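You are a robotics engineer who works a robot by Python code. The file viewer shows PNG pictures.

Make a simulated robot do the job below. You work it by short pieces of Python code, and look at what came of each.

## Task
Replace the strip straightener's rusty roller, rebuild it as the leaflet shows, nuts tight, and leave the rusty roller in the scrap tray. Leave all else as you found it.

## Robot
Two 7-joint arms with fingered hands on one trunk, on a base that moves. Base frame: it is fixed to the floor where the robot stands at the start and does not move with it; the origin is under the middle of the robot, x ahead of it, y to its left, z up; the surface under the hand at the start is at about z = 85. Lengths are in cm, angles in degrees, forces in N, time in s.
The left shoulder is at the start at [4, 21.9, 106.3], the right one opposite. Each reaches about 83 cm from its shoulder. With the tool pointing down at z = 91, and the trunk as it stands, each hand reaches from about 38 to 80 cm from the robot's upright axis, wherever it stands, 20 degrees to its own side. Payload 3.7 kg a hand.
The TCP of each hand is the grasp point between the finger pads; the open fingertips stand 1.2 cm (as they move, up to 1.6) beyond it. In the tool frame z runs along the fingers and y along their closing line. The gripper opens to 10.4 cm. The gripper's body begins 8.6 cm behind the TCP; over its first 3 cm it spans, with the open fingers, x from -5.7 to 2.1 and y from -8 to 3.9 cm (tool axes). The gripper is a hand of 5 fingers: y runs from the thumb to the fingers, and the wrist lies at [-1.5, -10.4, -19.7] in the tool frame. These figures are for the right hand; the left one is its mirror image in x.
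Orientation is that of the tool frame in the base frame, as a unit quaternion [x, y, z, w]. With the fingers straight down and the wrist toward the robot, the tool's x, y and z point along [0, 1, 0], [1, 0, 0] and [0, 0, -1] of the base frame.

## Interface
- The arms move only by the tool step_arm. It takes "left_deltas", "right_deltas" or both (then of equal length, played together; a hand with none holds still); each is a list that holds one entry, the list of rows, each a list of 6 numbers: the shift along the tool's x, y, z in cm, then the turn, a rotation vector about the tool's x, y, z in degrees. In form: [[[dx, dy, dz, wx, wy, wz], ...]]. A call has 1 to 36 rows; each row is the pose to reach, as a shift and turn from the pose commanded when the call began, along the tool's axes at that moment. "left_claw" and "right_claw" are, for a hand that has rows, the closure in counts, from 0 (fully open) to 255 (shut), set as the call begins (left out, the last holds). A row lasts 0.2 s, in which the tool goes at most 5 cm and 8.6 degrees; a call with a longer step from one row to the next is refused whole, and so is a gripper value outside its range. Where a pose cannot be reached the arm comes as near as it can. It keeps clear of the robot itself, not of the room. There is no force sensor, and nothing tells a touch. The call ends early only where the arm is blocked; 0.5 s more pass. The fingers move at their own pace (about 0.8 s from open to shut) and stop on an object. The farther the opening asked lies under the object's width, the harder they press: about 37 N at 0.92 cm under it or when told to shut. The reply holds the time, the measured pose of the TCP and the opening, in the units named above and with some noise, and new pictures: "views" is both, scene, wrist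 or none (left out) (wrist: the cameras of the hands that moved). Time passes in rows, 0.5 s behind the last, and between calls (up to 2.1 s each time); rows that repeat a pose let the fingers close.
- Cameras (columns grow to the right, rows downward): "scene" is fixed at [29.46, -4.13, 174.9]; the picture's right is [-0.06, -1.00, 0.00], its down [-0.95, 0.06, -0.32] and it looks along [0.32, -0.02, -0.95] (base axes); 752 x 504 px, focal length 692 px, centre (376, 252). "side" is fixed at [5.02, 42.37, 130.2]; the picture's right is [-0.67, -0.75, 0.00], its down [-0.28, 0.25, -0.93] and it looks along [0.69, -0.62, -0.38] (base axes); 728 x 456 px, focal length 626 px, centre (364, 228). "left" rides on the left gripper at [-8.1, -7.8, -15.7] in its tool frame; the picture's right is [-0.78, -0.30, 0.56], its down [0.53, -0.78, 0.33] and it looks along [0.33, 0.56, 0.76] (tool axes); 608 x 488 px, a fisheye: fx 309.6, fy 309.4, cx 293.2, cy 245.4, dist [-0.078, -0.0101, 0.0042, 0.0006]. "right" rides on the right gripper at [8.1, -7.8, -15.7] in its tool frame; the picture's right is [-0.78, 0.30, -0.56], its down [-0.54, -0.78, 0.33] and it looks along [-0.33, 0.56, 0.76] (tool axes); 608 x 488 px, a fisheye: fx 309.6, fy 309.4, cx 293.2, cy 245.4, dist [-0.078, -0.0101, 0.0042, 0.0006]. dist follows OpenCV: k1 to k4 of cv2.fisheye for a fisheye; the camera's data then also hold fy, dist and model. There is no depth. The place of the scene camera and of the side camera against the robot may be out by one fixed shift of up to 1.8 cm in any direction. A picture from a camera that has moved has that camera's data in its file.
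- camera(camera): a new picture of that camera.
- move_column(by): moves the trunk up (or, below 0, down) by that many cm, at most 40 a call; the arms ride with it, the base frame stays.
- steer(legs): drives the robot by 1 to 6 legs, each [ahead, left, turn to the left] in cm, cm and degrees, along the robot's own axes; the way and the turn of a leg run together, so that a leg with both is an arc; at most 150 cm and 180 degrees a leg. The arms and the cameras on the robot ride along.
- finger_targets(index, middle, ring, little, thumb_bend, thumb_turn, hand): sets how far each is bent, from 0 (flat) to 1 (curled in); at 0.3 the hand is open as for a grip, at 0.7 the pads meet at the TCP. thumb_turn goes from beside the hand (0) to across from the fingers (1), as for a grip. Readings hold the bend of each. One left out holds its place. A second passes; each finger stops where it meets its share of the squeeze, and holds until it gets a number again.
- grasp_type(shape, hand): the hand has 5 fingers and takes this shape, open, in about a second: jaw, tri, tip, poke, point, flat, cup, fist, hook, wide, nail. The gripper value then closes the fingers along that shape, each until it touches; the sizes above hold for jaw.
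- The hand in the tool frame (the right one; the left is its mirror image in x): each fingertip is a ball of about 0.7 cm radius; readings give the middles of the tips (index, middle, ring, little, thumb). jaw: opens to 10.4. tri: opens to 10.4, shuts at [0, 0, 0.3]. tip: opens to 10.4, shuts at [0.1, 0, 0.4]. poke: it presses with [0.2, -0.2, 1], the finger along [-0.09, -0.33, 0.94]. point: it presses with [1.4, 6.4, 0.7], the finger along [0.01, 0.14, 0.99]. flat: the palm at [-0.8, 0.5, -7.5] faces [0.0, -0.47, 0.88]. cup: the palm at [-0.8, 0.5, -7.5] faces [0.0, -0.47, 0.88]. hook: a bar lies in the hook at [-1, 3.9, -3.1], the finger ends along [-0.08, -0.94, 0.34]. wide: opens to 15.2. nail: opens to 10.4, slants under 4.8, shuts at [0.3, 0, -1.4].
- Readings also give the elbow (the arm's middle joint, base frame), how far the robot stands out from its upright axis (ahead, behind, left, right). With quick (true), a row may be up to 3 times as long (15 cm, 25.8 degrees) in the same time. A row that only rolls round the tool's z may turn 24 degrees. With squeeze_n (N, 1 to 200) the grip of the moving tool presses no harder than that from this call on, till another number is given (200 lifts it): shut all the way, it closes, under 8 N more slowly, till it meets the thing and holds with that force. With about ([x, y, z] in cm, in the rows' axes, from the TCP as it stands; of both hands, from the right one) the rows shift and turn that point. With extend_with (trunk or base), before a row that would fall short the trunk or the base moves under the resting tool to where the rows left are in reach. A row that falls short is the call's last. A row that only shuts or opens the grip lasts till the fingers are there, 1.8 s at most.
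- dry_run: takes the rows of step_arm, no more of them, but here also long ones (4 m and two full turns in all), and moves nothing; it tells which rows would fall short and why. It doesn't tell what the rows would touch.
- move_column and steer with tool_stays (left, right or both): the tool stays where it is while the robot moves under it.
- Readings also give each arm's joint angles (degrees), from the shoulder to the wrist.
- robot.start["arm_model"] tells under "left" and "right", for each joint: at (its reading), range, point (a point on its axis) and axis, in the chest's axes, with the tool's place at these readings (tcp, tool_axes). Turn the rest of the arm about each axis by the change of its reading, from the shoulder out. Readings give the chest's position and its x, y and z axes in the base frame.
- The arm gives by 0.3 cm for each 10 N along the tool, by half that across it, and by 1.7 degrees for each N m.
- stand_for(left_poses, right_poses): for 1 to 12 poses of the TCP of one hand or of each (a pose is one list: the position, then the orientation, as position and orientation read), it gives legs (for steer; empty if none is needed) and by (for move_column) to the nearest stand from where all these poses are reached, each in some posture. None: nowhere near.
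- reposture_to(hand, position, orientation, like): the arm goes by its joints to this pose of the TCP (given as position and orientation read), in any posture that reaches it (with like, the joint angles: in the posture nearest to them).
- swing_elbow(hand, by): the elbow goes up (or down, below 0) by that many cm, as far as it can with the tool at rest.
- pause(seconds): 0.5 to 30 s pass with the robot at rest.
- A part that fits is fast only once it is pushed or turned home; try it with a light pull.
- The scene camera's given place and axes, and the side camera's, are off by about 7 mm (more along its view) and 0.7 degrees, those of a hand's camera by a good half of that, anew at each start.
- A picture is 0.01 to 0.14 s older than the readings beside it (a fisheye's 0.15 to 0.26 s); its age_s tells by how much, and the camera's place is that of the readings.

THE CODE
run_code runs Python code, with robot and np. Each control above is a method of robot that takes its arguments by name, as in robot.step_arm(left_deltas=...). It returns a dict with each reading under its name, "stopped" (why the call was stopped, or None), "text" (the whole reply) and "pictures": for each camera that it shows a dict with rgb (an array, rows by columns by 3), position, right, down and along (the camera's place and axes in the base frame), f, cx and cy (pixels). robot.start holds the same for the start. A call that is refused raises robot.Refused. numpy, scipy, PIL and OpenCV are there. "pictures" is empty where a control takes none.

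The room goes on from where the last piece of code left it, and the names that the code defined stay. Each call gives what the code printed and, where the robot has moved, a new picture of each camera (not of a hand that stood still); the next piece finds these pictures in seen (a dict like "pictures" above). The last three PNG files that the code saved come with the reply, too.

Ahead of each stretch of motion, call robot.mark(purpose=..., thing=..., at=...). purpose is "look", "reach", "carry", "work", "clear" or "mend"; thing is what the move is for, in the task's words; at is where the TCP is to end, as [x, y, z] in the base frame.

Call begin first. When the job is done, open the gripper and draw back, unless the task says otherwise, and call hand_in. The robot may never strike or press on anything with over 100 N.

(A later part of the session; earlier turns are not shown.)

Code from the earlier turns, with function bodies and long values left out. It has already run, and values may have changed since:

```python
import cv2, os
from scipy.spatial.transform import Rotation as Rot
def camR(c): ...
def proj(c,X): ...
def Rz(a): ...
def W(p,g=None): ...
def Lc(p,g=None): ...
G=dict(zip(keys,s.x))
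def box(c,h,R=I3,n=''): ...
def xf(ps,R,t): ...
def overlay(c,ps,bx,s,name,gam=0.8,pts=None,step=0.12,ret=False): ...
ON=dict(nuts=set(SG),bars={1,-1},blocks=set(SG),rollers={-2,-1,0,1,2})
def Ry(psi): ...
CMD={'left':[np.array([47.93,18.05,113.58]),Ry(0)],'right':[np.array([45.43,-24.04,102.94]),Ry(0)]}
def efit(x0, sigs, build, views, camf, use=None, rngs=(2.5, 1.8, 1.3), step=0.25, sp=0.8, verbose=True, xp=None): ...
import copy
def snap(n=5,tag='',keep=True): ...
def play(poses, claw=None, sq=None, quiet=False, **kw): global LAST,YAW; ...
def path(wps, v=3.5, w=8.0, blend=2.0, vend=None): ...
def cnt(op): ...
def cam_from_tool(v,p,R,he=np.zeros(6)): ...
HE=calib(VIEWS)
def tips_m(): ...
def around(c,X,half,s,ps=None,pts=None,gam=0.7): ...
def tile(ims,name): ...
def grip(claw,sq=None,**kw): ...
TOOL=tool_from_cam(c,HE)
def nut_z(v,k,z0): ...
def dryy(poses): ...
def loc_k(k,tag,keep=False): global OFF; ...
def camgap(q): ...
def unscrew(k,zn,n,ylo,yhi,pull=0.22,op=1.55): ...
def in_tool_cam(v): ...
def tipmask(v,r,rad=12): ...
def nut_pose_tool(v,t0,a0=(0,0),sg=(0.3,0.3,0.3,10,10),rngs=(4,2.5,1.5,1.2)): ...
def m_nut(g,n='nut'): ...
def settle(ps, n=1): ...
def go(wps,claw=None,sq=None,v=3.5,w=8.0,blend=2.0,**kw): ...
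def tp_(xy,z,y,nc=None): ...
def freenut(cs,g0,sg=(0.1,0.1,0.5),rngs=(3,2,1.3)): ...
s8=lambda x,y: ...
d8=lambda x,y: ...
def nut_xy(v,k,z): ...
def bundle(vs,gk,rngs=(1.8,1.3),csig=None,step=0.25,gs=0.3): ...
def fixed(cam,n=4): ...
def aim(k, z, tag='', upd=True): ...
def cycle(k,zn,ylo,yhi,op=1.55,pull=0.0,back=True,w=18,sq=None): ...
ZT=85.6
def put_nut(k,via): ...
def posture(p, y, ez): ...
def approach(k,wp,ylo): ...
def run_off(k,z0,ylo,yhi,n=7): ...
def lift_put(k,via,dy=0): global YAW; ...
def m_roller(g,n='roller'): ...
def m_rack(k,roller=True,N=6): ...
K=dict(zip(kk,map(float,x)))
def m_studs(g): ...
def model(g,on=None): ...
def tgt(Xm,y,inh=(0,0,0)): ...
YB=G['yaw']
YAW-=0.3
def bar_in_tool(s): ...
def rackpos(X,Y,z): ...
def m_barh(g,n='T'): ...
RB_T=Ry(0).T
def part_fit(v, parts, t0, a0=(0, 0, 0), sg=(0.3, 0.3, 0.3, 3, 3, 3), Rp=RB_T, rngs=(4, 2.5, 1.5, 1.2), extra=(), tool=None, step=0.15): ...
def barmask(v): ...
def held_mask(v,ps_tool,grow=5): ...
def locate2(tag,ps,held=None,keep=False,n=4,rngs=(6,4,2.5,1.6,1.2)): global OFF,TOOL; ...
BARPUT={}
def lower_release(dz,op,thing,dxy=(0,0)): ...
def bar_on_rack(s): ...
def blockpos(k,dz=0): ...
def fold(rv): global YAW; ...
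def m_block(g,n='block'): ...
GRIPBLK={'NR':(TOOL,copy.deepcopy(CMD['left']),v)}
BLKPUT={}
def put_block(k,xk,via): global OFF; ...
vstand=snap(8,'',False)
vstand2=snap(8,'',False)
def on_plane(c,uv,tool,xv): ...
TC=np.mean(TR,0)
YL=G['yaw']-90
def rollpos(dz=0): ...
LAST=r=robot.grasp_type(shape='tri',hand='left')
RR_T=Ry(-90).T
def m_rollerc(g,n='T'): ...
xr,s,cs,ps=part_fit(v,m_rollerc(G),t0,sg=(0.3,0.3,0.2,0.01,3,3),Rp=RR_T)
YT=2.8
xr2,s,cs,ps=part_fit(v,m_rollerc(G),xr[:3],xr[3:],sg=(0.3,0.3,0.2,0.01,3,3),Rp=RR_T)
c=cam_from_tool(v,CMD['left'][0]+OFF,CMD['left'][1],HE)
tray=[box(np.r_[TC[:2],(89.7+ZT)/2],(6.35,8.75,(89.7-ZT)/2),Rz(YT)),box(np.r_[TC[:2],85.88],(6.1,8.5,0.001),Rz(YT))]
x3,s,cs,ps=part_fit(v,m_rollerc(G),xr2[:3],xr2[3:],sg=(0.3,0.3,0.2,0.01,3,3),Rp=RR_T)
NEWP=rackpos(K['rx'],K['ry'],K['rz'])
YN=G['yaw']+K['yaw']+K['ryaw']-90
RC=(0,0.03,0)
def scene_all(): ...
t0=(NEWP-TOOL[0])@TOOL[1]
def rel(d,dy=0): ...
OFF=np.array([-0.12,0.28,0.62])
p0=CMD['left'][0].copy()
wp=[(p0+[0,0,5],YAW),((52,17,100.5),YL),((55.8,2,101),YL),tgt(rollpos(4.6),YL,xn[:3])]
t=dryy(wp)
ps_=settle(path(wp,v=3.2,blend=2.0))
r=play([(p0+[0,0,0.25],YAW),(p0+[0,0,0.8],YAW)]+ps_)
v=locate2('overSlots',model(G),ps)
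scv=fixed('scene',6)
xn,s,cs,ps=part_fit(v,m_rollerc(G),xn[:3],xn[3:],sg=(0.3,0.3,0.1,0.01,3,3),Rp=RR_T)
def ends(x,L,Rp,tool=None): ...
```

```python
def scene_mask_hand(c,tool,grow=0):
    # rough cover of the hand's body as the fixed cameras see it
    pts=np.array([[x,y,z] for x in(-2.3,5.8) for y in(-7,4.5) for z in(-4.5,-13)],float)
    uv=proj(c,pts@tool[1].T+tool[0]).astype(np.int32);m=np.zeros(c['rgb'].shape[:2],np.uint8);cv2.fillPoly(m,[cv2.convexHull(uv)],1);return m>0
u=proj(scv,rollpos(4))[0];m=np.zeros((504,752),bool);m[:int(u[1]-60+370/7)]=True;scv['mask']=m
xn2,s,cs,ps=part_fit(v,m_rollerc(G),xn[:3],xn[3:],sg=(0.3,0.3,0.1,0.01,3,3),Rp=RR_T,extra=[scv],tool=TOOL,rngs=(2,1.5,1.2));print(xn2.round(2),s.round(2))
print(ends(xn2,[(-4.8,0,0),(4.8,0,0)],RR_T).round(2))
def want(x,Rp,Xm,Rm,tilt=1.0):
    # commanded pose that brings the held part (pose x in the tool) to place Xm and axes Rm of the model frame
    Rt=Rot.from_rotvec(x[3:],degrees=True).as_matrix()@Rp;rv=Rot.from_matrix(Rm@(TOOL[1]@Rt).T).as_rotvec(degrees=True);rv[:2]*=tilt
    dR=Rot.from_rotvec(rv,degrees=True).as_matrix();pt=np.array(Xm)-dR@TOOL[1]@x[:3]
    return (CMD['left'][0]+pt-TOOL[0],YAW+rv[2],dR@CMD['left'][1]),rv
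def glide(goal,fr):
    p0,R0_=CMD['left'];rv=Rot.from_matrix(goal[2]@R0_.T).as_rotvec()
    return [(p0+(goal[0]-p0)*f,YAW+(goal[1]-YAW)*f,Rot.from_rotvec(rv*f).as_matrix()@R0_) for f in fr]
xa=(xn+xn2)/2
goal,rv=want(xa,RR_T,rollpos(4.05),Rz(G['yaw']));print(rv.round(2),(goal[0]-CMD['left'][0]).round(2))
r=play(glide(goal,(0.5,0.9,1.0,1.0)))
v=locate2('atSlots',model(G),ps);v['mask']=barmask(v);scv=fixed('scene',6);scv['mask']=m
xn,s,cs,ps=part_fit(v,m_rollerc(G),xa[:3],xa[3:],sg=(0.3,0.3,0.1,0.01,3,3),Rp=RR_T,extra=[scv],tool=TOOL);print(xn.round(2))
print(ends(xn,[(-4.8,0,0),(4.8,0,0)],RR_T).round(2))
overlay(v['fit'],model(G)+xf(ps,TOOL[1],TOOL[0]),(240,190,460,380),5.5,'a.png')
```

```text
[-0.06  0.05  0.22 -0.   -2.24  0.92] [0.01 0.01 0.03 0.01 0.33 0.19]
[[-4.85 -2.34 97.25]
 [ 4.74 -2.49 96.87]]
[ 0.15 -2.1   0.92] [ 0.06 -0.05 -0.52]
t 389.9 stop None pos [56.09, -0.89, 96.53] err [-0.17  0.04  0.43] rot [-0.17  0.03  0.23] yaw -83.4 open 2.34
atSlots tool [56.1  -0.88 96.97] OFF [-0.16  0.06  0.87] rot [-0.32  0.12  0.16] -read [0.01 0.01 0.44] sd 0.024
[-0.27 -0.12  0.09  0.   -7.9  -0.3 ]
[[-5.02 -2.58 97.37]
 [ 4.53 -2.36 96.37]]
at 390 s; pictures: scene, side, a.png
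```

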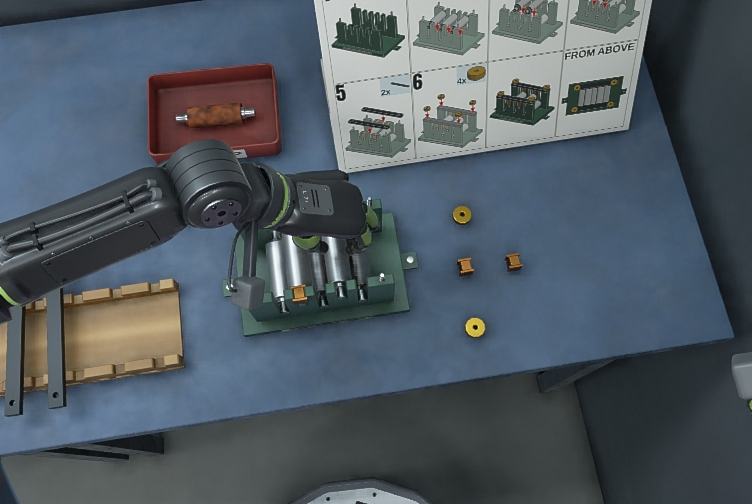

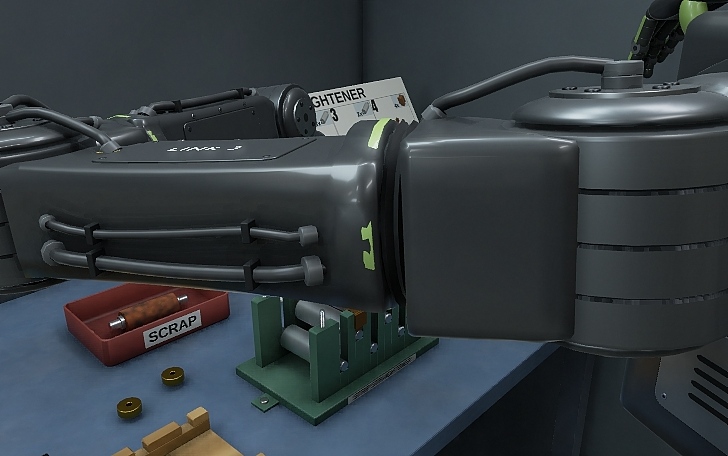

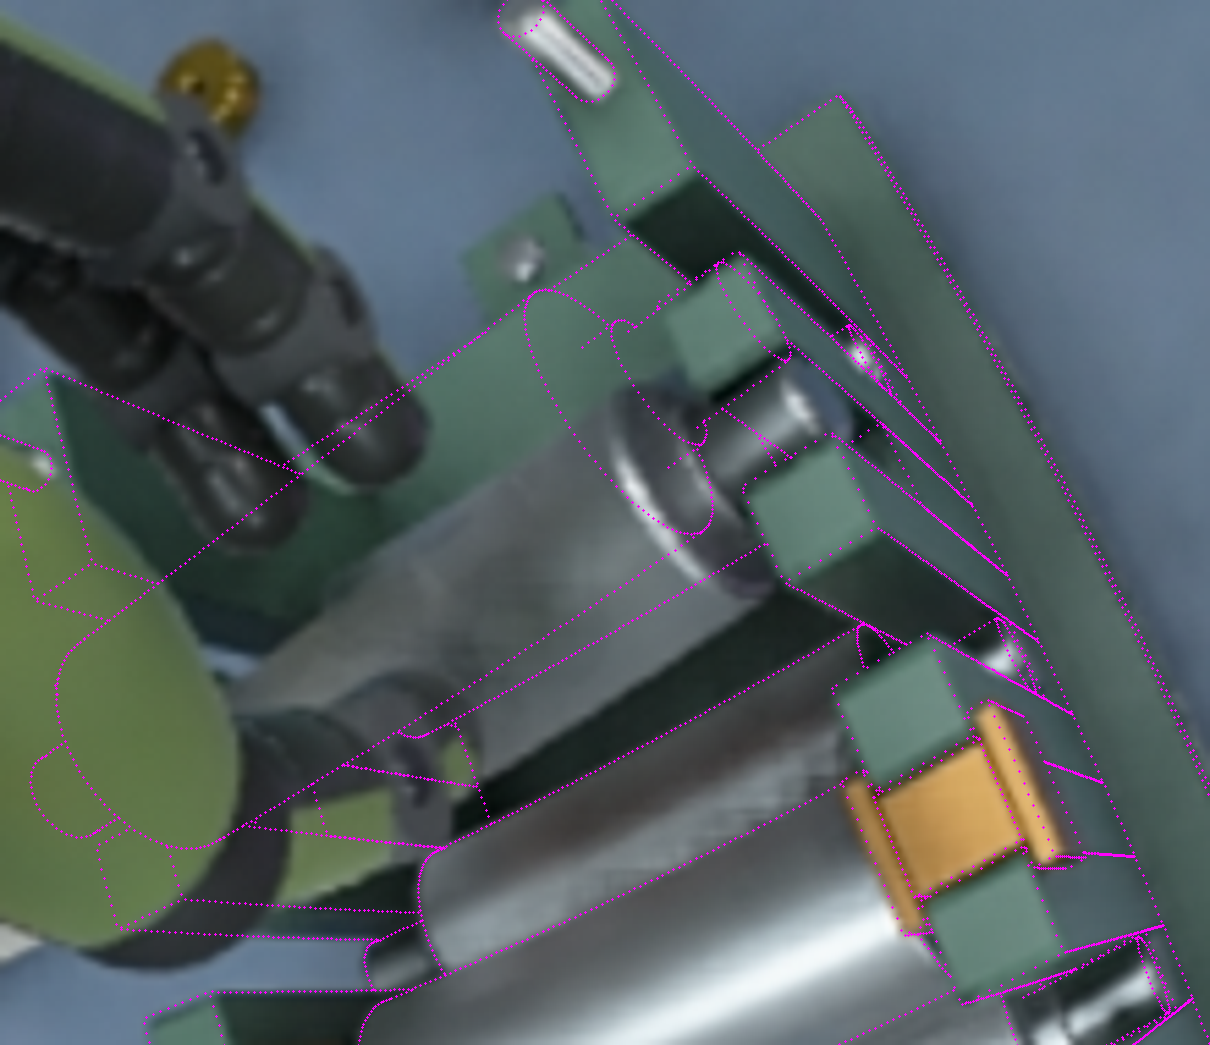

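```python
print(LAST['left_fingertips'],LAST['left_bend'])
ON['rollers']|={-1}
scv=fixed('scene',8);sv=fixed('side',8)
tile([around(scv,rollpos(1),50,6.5,model(G)),around(scv,rollpos(1),50,6.5)],'a.png')
tile([around(sv,W((-5,-1,92)),45,7,model(G)),around(sv,W((-5,-1,92)),45,7)],'b.png')
```

```text
[[-0.89, 1.6, 0.41], [0.87, 1.82, 0.28], [2.51, -0.58, -6.22], [3.59, -0.69, -6.66], [-0.11, -1.73, 0.27]] [0.63, 0.62, 0.99, 1.0, 0.62, 1.0]
at 390 s; pictures: a.png, b.png
```

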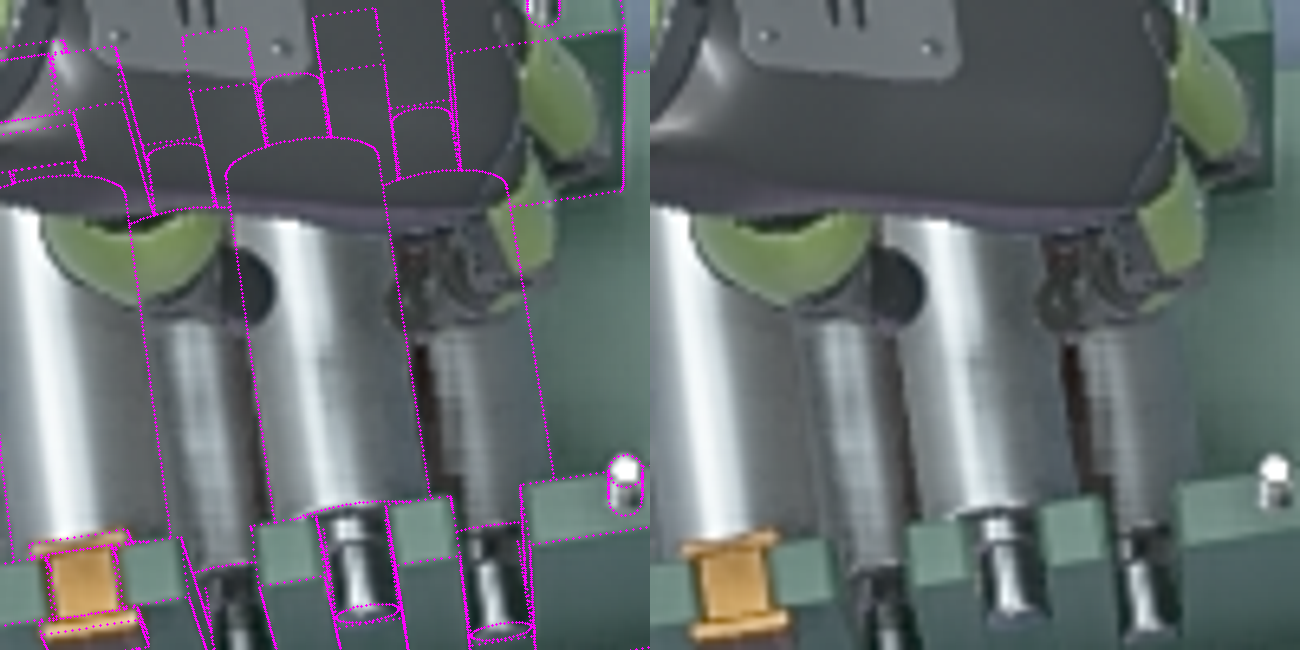

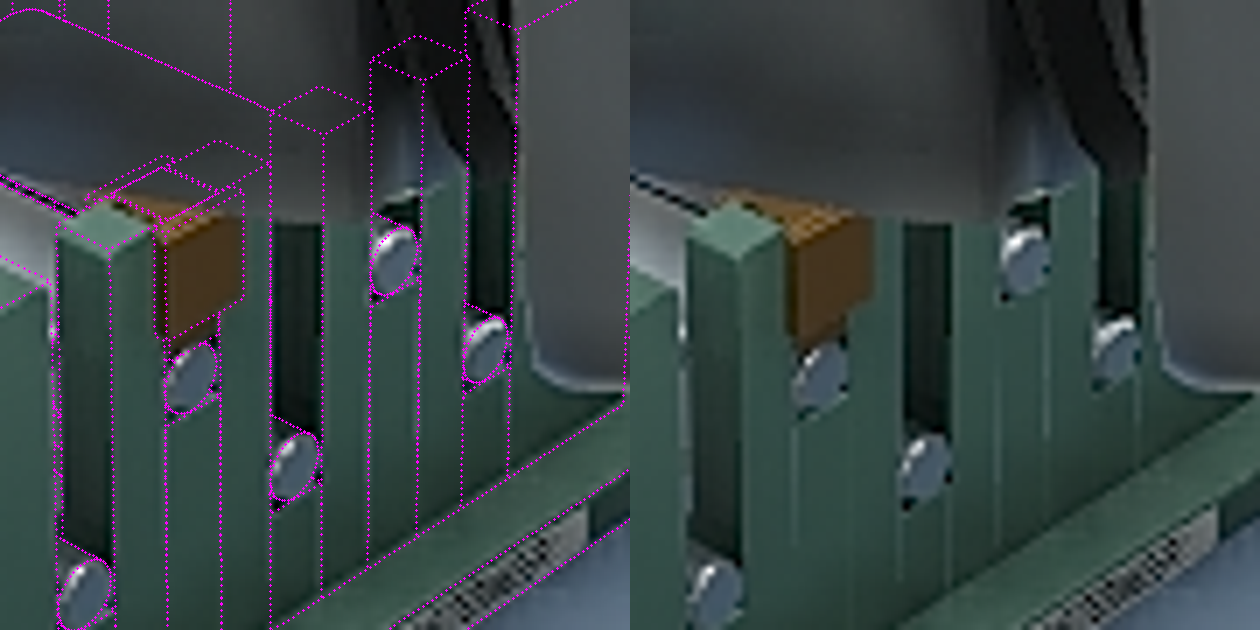

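```python
def level_go(wps,claw=None,**kw):
    # as go(), with any tilt of the hand eased out along the first rows
    ps=settle(path(wps,**kw));T=Rot.from_matrix(CMD['left'][1]@Ry(YAW).T).as_rotvec()
    return play([(p,y,Rot.from_rotvec(T*max(0,1-(i+1)/4)).as_matrix()@Ry(y)) for i,(p,y) in enumerate(ps)],claw)
b=BLKPUT['FR'];pb=b['cmd'][0];p0=CMD['left'][0].copy()
robot.mark(purpose='reach',thing='far block',at=[float(a) for a in pb])
wp=[(p0+[0,0,4],YAW+4),((55.8,-15,101),-25),(pb+[0,0,7],YB)]
r=level_go(wp,v=4,w=7.8,blend=2.0);print(r['left_elbow'])
LAST=r=robot.grasp_type(shape='tip',hand='left')
r=go([(pb+[0,0,2.6],YB)],cnt(3.3),v=1.2);print(r['left_fingertips'])
scv=fixed('scene',8);sv=fixed('side',8)
tile([around(scv,rollpos(1),60,5.5,model(G)),around(scv,rollpos(1),60,5.5)],'a.png')
tile([around(sv,W((1,-1,93)),55,6,model(G)),around(sv,W((1,-1,93)),55,6)],'b.png')
```

```text
t 393.7 stop None pos [55.46, -17.7, 94.29] err [-0.16  0.03  0.08] rot [ 0.25 -0.07 -0.21] yaw 5.7 open 2.1
[46.03, 11.98, 117.22]
t 396.5 stop None pos [55.53, -17.67, 89.83] err [-0.09  0.06  0.02] rot [ 0.25 -0.07 -0.14] yaw 5.7 open 3.37
[[-0.16, 2.34, 0.48], [0.86, -0.35, -4.69], [2.48, -0.75, -5.46], [3.62, -0.81, -6.16], [0.01, -2.43, 0.28]]
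at 397 s; pictures: scene, left, side, a.png, b.png
```

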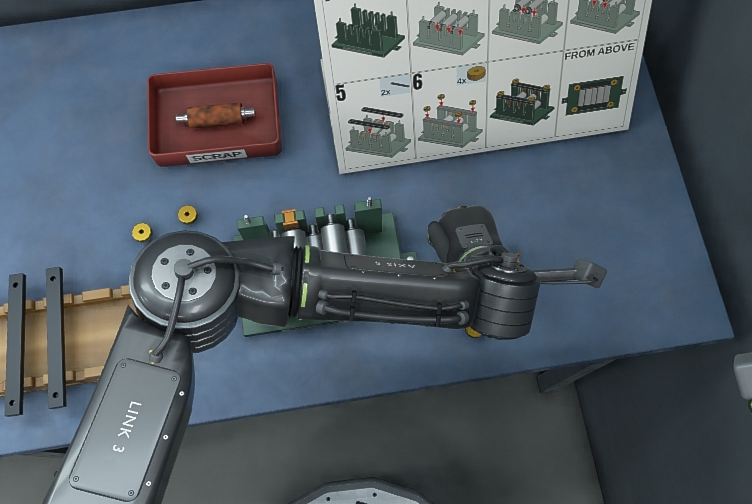

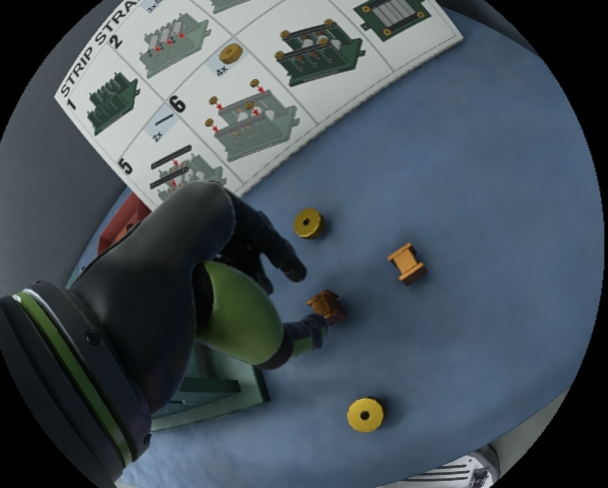

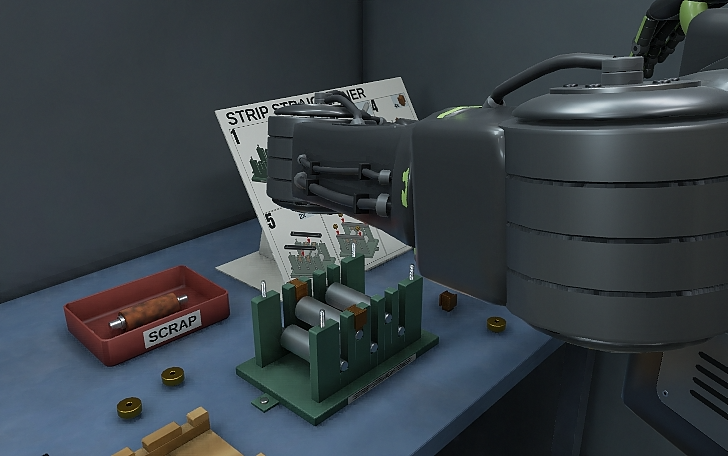

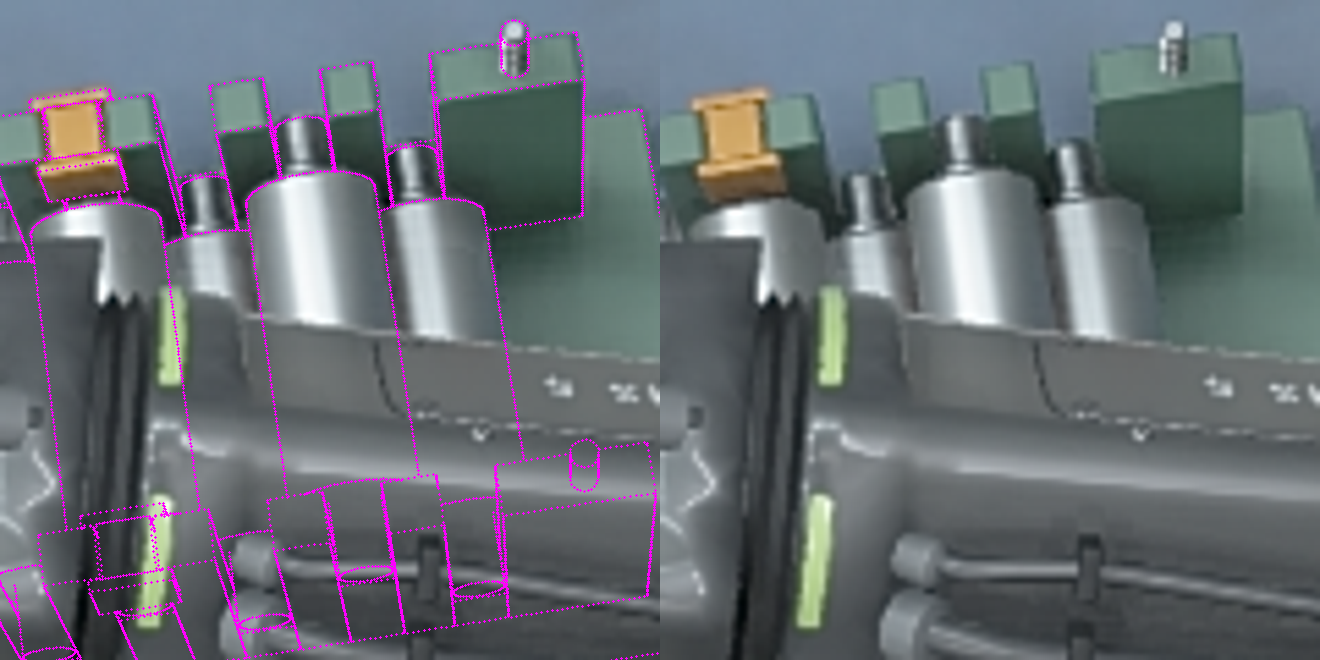

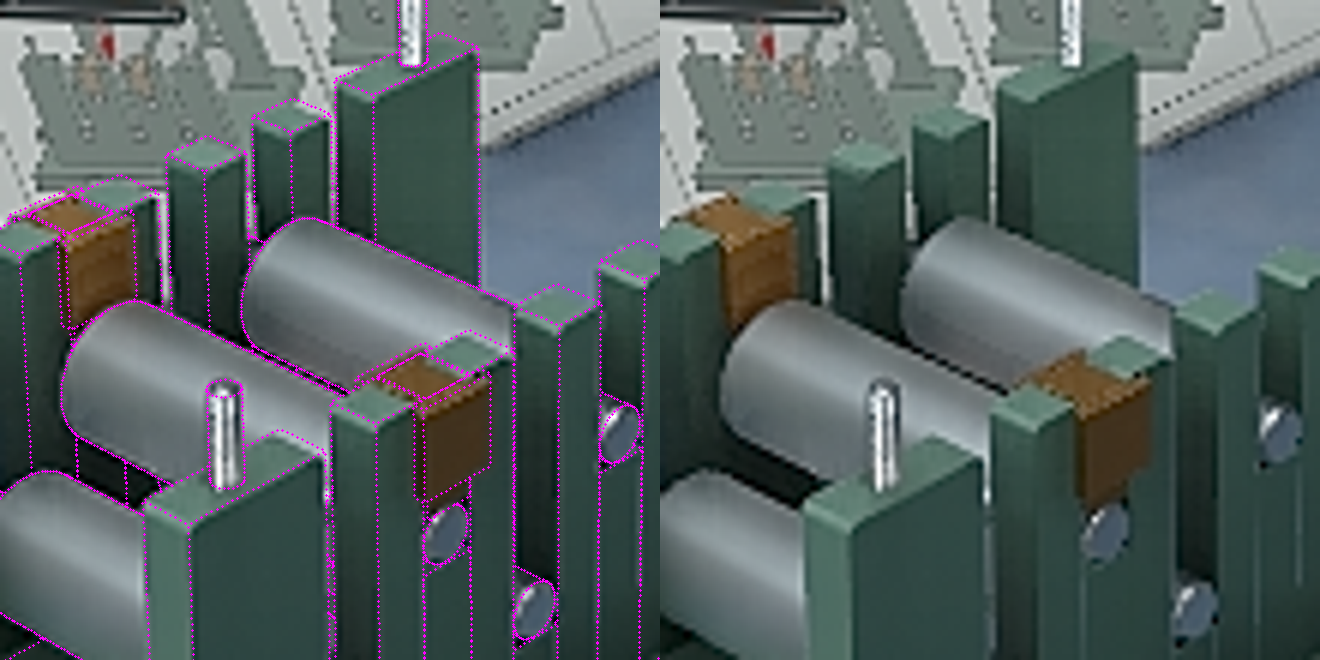

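```python
G.setdefault('kg',0.61)
def m_block(g,n='block'):
    t=(g['kt']-g['kg'])/2
    return [box((s*(g['kt']-t),0,-g['kh']/2),(t,g['kw'],g['kh']/2),n=n) for s in(-1,1)]+[box((0,0,-g['kc']/2),(g['kg'],g['kcw'],g['kc']/2),n=n)]
vh=snap(8,'',False)
items=[]
for vv,ts in [(vstand,[(-0.06,-0.08,-0.28)]),(vstand2,[(0.01,-0.12,-0.27),(-6.4,-0.55,-0.27)]),(vh,[(0.05,-0.15,2.33),(-6.35,-0.6,2.33)])]:
    vv['mask']=tipmask(vv,vv['r'],11)
    for t in ts:
        x,s,cs,ps=part_fit(vv,m_block(G,'T'),t,sg=(0.4,0.4,0.03,0.3,0.3,5),step=0.08,rngs=(6,4,2.5,1.5));items.append((cs[0],x));print(x.round(2))
bk=['kt','kw','kh','kc','kcw','kg'];n=len(bk)
x0=np.r_[[G[a] for a in bk],np.concatenate([x for c,x in items])];sg=np.r_[[0.1]*n,[0.2,0.2,0.03,0.3,0.3,3]*len(items)]
def bb(x,i):
    p=x[n+6*i:n+6*i+6];return xf(m_block({**G,**dict(zip(bk,x))},'T'),Rot.from_rotvec(p[3:],degrees=True).as_matrix()@RB_T,p[:3])
x,s=efit(x0,sg,bb,[c for c,_ in items],lambda x,i:items[i][0],rngs=(2,1.5,1.2,1.2),step=0.08)
print(dict(zip(bk,x[:n].round(3))),s[:n].round(3));print(x[n:].reshape(-1,6).round(2))
tile([around(items[i][0],x[n+6*i:n+6*i+3]+[0,0,1],28,8,bb(x,i)) for i in(0,2,3)],'a.png')
XB=x
```

```text
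[-0.05 -0.08 -0.28 -0.23  0.02  1.91]
[ 0.01 -0.12 -0.27  0.19  0.1   1.54]
[-6.3  -0.49 -0.24 -0.18  0.32 -0.93]
[ 0.08 -0.1   2.33  0.09  0.19 -1.55]
[-6.29 -0.53  2.35 -0.57  0.17 -1.49]
n [214, 205, 358, 213, 351] med [0.23, 0.25, 0.19, 0.26, 0.24]
{'kt': np.float64(0.895), 'kw': np.float64(0.86), 'kh': np.float64(1.798), 'kc': np.float64(2.422), 'kcw': np.float64(0.552), 'kg': np.float64(0.675)} [0.004 0.004 0.028 0.041 0.005 0.005]
[[-0.04 -0.06 -0.26 -0.25  0.03  0.04]
 [ 0.   -0.13 -0.25  0.19  0.14 -0.51]
 [-6.32 -0.53 -0.23 -0.35  0.23 -1.13]
 [ 0.06 -0.16  2.33  0.08  0.19 -2.29]
 [-6.3  -0.5   2.33 -0.61  0.09 -1.5 ]]
at 397 s; pictures: a.png
```

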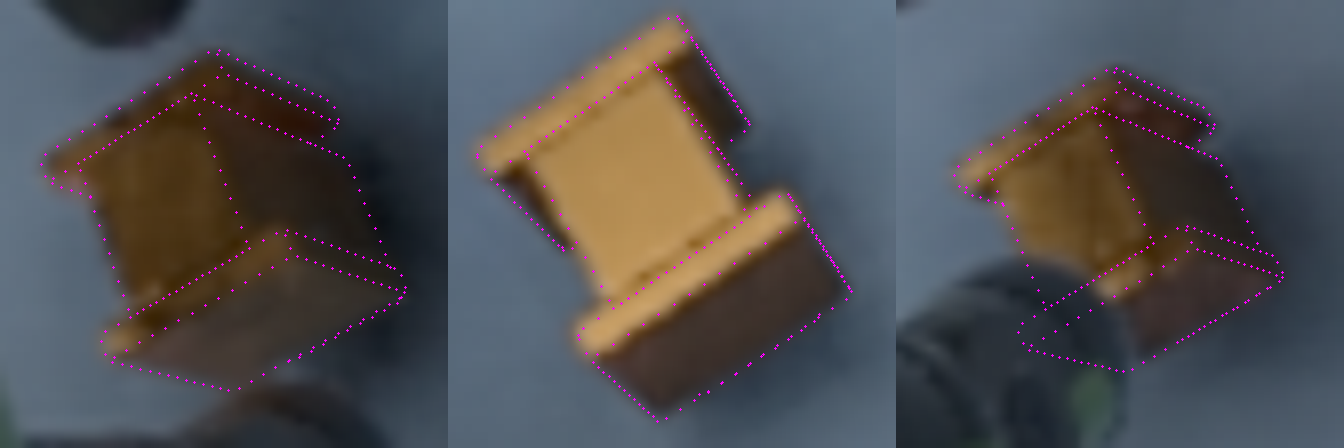

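```python
G.update(kt=0.89,kw=0.86,kh=1.82,kc=2.44,kcw=0.555,kg=0.665)
def in_model(x,Rp,tool):
    R=tool[1]@Rot.from_rotvec(x[3:],degrees=True).as_matrix()@Rp
    return Lc(tool[0]+tool[1]@x[:3]).round(2),Rot.from_matrix(Rz(G['yaw']).T@R).as_rotvec(degrees=True).round(1)
def frame_in_tool(tool,on): return xf(model(G,on),tool[1].T,-tool[1].T@tool[0])
for k in('NR','FR'):
    tool,_,vv=GRIPBLK[k];vv=dict(vv);c=in_tool_cam(vv);c['mask']=tipmask(vv,vv['r'],11);on=copy.deepcopy(vv['on']);on['blocks']=on['blocks']-{k}
    fr=frame_in_tool(tool,on);t0=(blockpos(k,-0.08)-tool[0])@tool[1]
    x,s=efit(np.r_[t0,0,0,0],(0.2,0.2,0.03,0.5,0.5,3),lambda x,i:fr+xf(m_block(G,'T'),Rot.from_rotvec(x[3:],degrees=True).as_matrix()@RB_T,x[:3]),[c],lambda x,i:c,use=lambda n:n=='T',step=0.08,rngs=(2,1.5,1.2),verbose=False)
    print(k,in_model(x,RB_T,tool),Lc(blockpos(k)).round(2))
xh=XB[n+18:n+24];PB=np.array([-0.04,-0.09,-0.26])
print(xh.round(2))
r=go([rel(xh[:3]-PB,1.0)],v=1.3)
r=grip(cnt(1.2))
v=snap(4,'',False);v['mask']=tipmask(v,v['r'],11)
xk,s,cs,ps=part_fit(v,m_block(G,'T'),PB,sg=(0.2,0.2,0.03,3,3,4),step=0.08);print(xk.round(2))
tile([around(cs[0],xk[:3]+[0,0,0.8],40,7,ps)],'a.png')
```

```text
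NR (array([-4.76, -2.47, 95.57]), array([-0.2, -0.3,  0.9])) [-4.81 -2.46 95.65]
FR (array([ 4.86, -2.44, 95.57]), array([-0.4, -0. ,  0.9])) [ 4.81 -2.46 95.65]
[ 0.06 -0.16  2.33  0.08  0.19 -2.29]
t 397.6 stop None pos [55.51, -17.64, 87.31] err [-0.03 -0.    0.09] rot [0.24 0.1  0.08] yaw 6.7 open 3.35
t 398.9 stop None pos [55.49, -17.5, 87.22] err [-0.05  0.14  0.  ] rot [0.32 0.02 0.08] yaw 6.7 open 1.45
   tips [[-0.09, 1.34, 0.32], [0.83, -0.31, -5.28], [-0.04, -1.36, 0.17]]
[-0.14  0.05 -0.26  0.38  0.51  0.03]
at 399 s; pictures: scene, left, side, a.png
```

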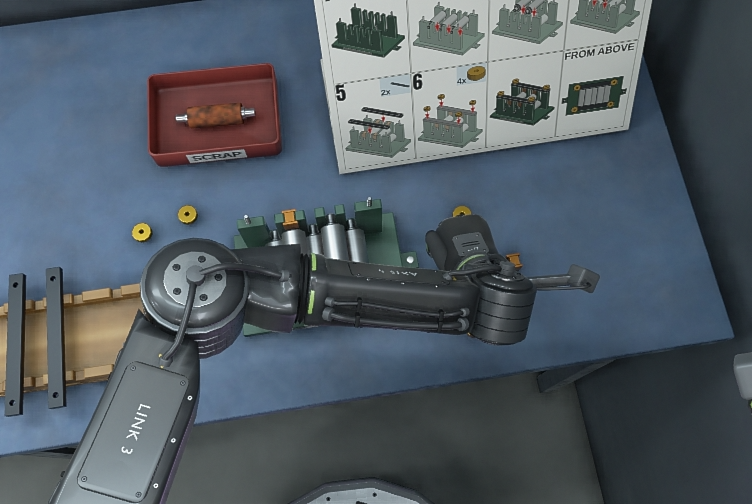

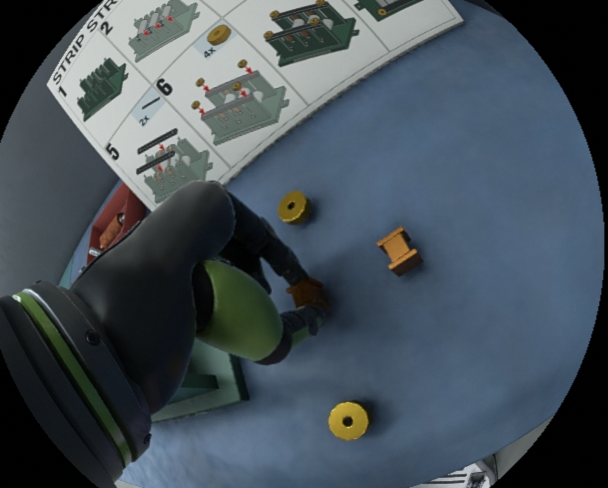

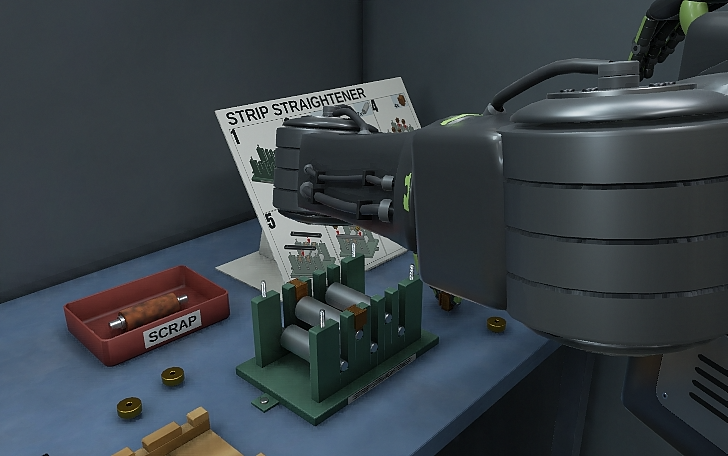

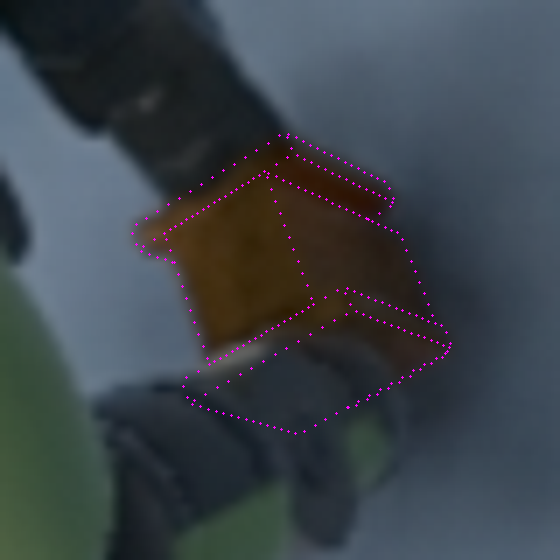

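```python
ZW=G['zt']-G['bh']
def over_slot(k,xk,via,off):
    global OFF
    OFF=np.array(off);robot.mark(purpose='carry',thing=('far' if k=='FR' else 'near')+' block',at=[float(a) for a in blockpos(k,-0.35)-OFF])
    p0=CMD['left'][0].copy();wp=[(p0+[0,0,5],YB)]+via+[tgt(blockpos(k,G['kc']+2.3),YB,xk[:3]),tgt(blockpos(k,G['kc']+0.55),YB,xk[:3])]
    t=dryy(wp);assert 'every' in t,t
    r=play([(p0+[0,0,0.3],YAW)]+settle(path(wp,v=3.5,blend=1.6)));print(r['left_elbow'],r['left_fingertips'])
def meas_block(k,xk,side=False,zs=0.03,name='a.png'):
    ps=xf(m_block(G,'T'),RB_T,xk[:3]);v=locate2('blk',model(G),ps,n=6);c=in_tool_cam(v);c['mask']=tipmask(v,v['r'],11);cs=[c]
    if side:
        e=fixed('side',6);q=dict(e);q['position']=(e['position']-TOOL[0])@TOOL[1];q['right'],q['down'],q['along']=(TOOL[1].T@camR(e)).T;cs.append(q)
    fr=frame_in_tool(TOOL,ON);b=lambda x,i:fr+xf(m_block(G,'T'),Rot.from_rotvec(x[3:],degrees=True).as_matrix()@RB_T,x[:3])
    x,s=efit(xk,(0.2,0.2,zs,3,3,4),b,cs,lambda x,i:cs[i],use=lambda n:n=='T',step=0.08,rngs=(3,2,1.5,1.2),verbose=False,sp=0.6)
    print('in hand',x.round(2),'model',in_model(x,RB_T,TOOL),'bottom',ends(x,[(0,0,-G['kc'])],RB_T).round(2),'slot',Lc(blockpos(k)).round(2))
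    ims=[around(c,x[:3]+[0,0,1.5],42,7,b(x,0))]
    ims.append(around(cs[1],x[:3]+[0,0,1.5],42,7,b(x,0)) if side else around(c,x[:3]+[0,0,1.5],42,7));tile(ims,name)
    return x
over_slot('FR',xk,[((56.5,-15,100.5),YB),((60.3,-4,101.5),YB)],[-0.28,0.15,0.6])
xk=meas_block('FR',xk)
```

```text
t 401.7 stop None pos [61.1, -0.36, 97.92] err [ 0.04 -0.07  0.14] rot [0.15 0.17 0.27] yaw 5.7 open 1.61
[45.36, 29.04, 119.76] [[-0.37, 1.34, 0.45], [0.86, -0.23, -5.9], [2.47, -0.57, -6.63], [3.71, -0.61, -7.01], [-0.06, -1.51, 0.17]]
blk tool [60.79 -0.16 98.54] OFF [-0.27  0.13  0.76] rot [-0.07  0.15  0.16] -read [-0.31  0.2   0.62] sd 0.026
in hand [-0.3  -0.03 -0.25  0.9   0.23  5.15] model (array([ 4.74, -2.64, 98.79]), array([ 0.2,  1.1, -5. ])) bottom [[ 4.69 -2.63 96.35]] slot [ 4.81 -2.46 95.65]
at 402 s; pictures: scene, left, side, a.png
```

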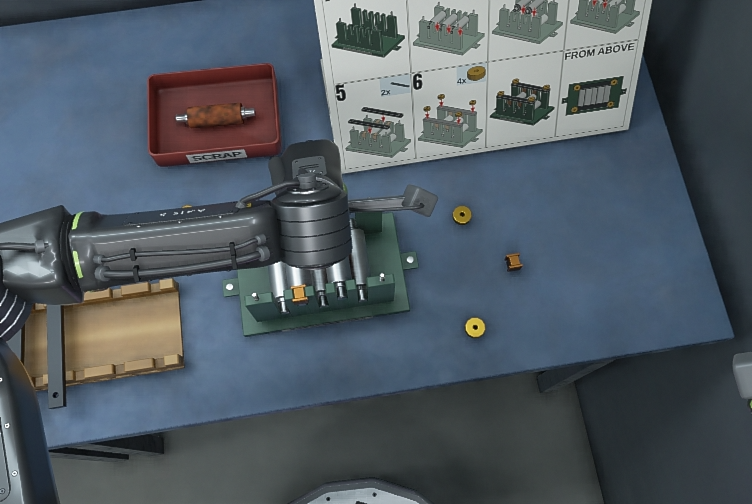

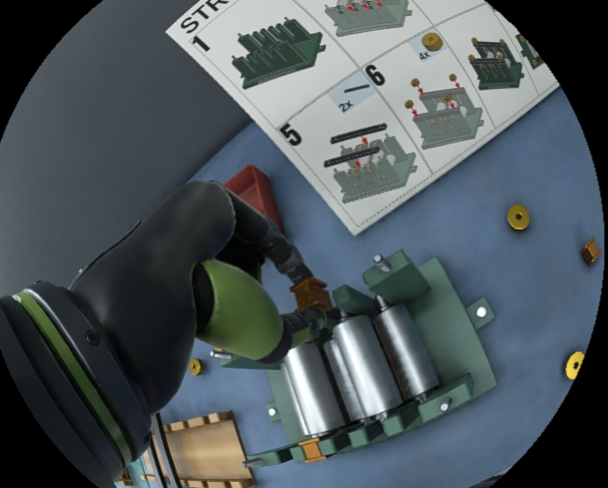

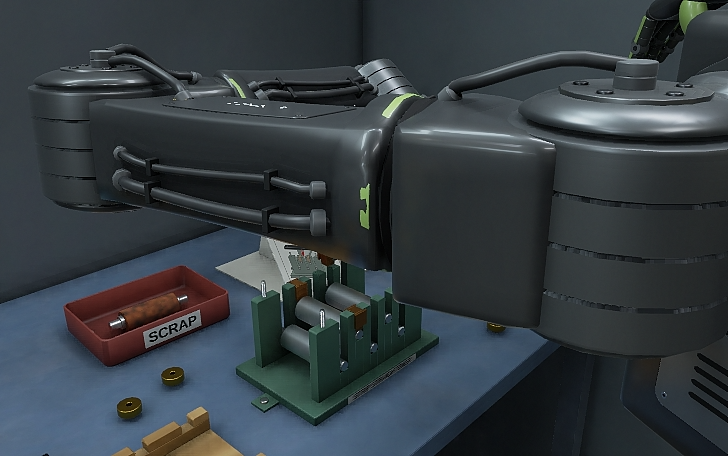

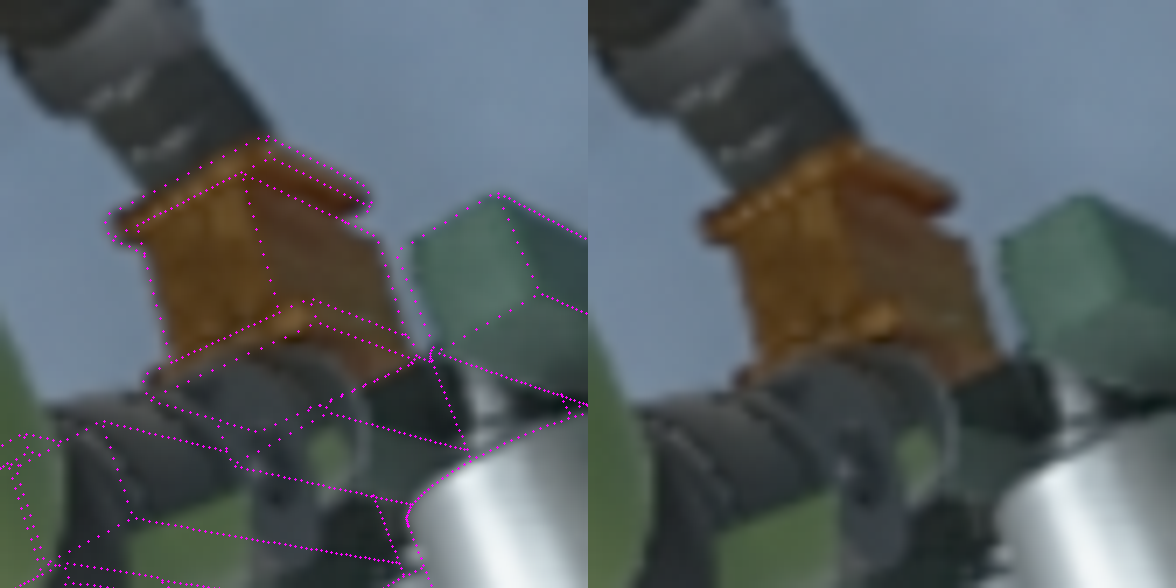

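```python
robot.mark(purpose='carry',thing='far block',at=[float(a) for a in blockpos('FR',-0.35)-OFF])
Xm=W((4.85,-2.45,G['zt']-G['bh']+G['kc']+0.3))
goal,rv=want(xk,RB_T,Xm,Rz(G['yaw']+0.6),tilt=0.7);print(goal[0]-CMD['left'][0],rv)
r=play(glide(goal,(0.4,0.8,0.97,1.0)))
xk=meas_block('FR',xk)
```

```text
[ 0.06670604  0.19442965 -0.40528576] [-0.03998464 -0.74390284  5.59162398]
t 402.7 stop None pos [61.06, -0.11, 97.46] err [-0.07 -0.02  0.08] rot [ 0.19 -0.3  -0.04] yaw 11.3 open 1.61
blk tool [6.092e+01 7.000e-02 9.805e+01] OFF [-0.21  0.16  0.68] rot [-0.05  0.19 -0.33] -read [-0.14  0.18  0.59] sd 0.026
in hand [-0.34 -0.05 -0.25  0.47  0.1   4.06] model (array([ 4.9 , -2.47, 98.31]), array([-0. , -0.1,  1.2])) bottom [[ 4.9  -2.47 95.87]] slot [ 4.81 -2.46 95.65]
at 403 s; pictures: scene, left, side, a.png
```

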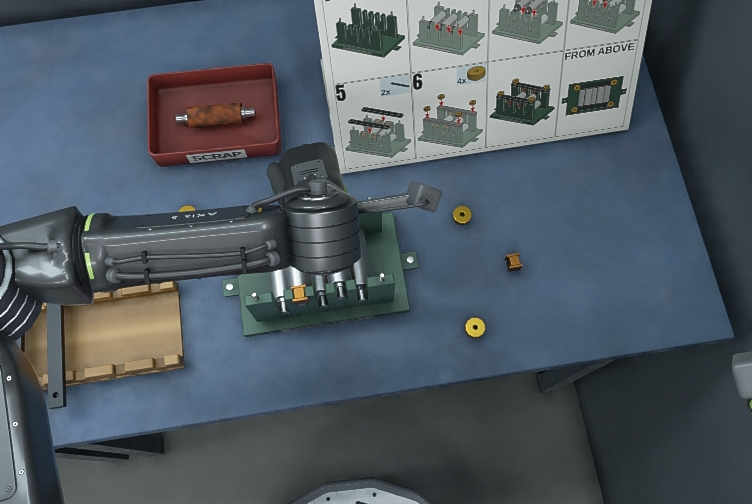

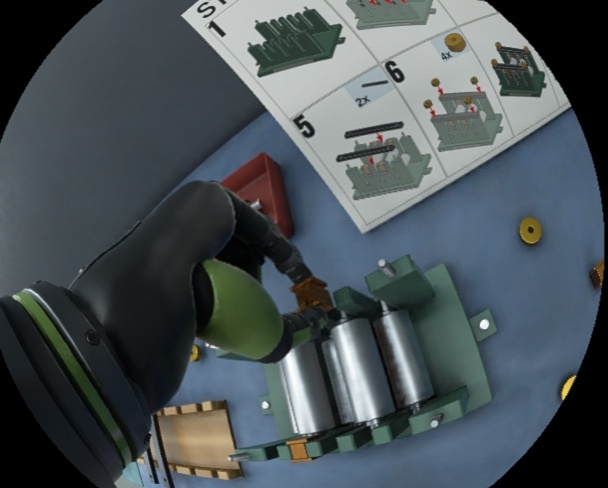

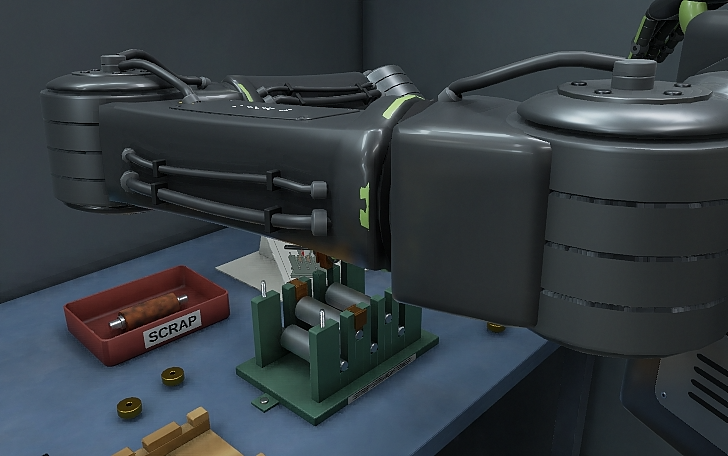

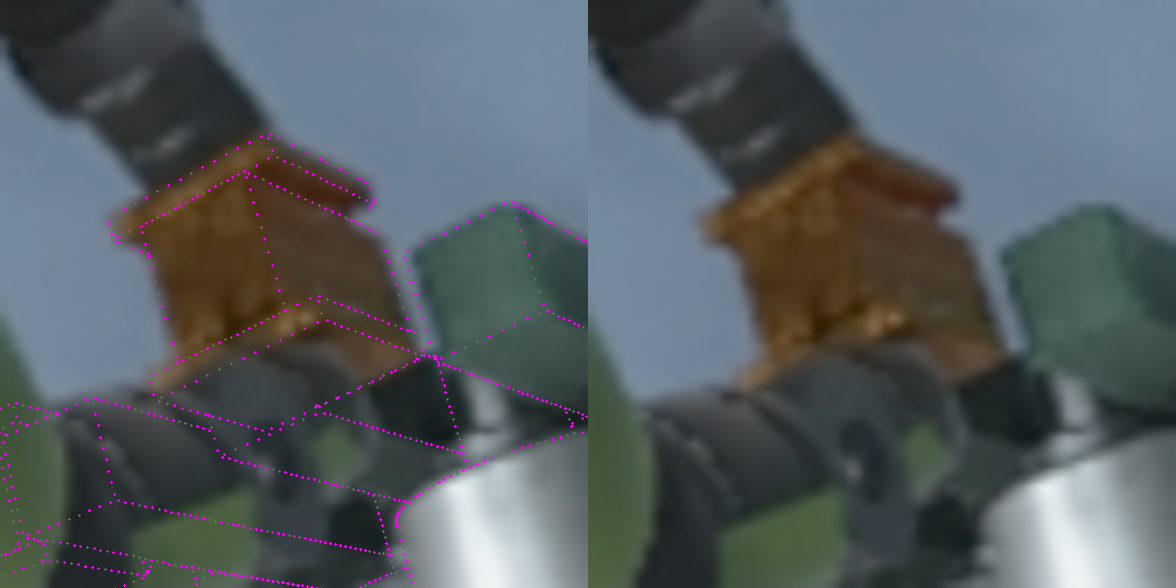

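```python
Xm=W((4.86,-2.45,98.31))
goal,rv=want(xk,RB_T,Xm,Rz(G['yaw']+0.9),tilt=0);print(goal[0]-CMD['left'][0],rv)
p,y,R=goal
r=play([(p-[0,0,d],y,R) for d in(0.12,0.35,0.6,0.85,1.1,1.3,1.38,1.4)])
xk=meas_block('FR',xk,zs=0.3)
```

```text
[-0.0360208   0.01842577  0.00278686] [ 0.          0.         -0.30508824]
t 404.5 stop None pos [61.15, 0.06, 96.5] err [0.06 0.13 0.52] rot [ 0.13 -0.55  0.27] yaw 11.0 open 1.62
blk tool [60.86  0.14 97.11] OFF [-0.24  0.21  1.13] rot [-0.12 -0.44  0.16] -read [-0.29  0.08  0.61] sd 0.024
in hand [-0.4  -0.17 -0.42 -3.32  1.05  5.99] model (array([ 4.72, -2.46, 97.53]), array([ 1. , -4.4, -0.5])) bottom [[ 4.91 -2.42 95.1 ]] slot [ 4.81 -2.46 95.65]
at 405 s; pictures: scene, left, side, a.png
```

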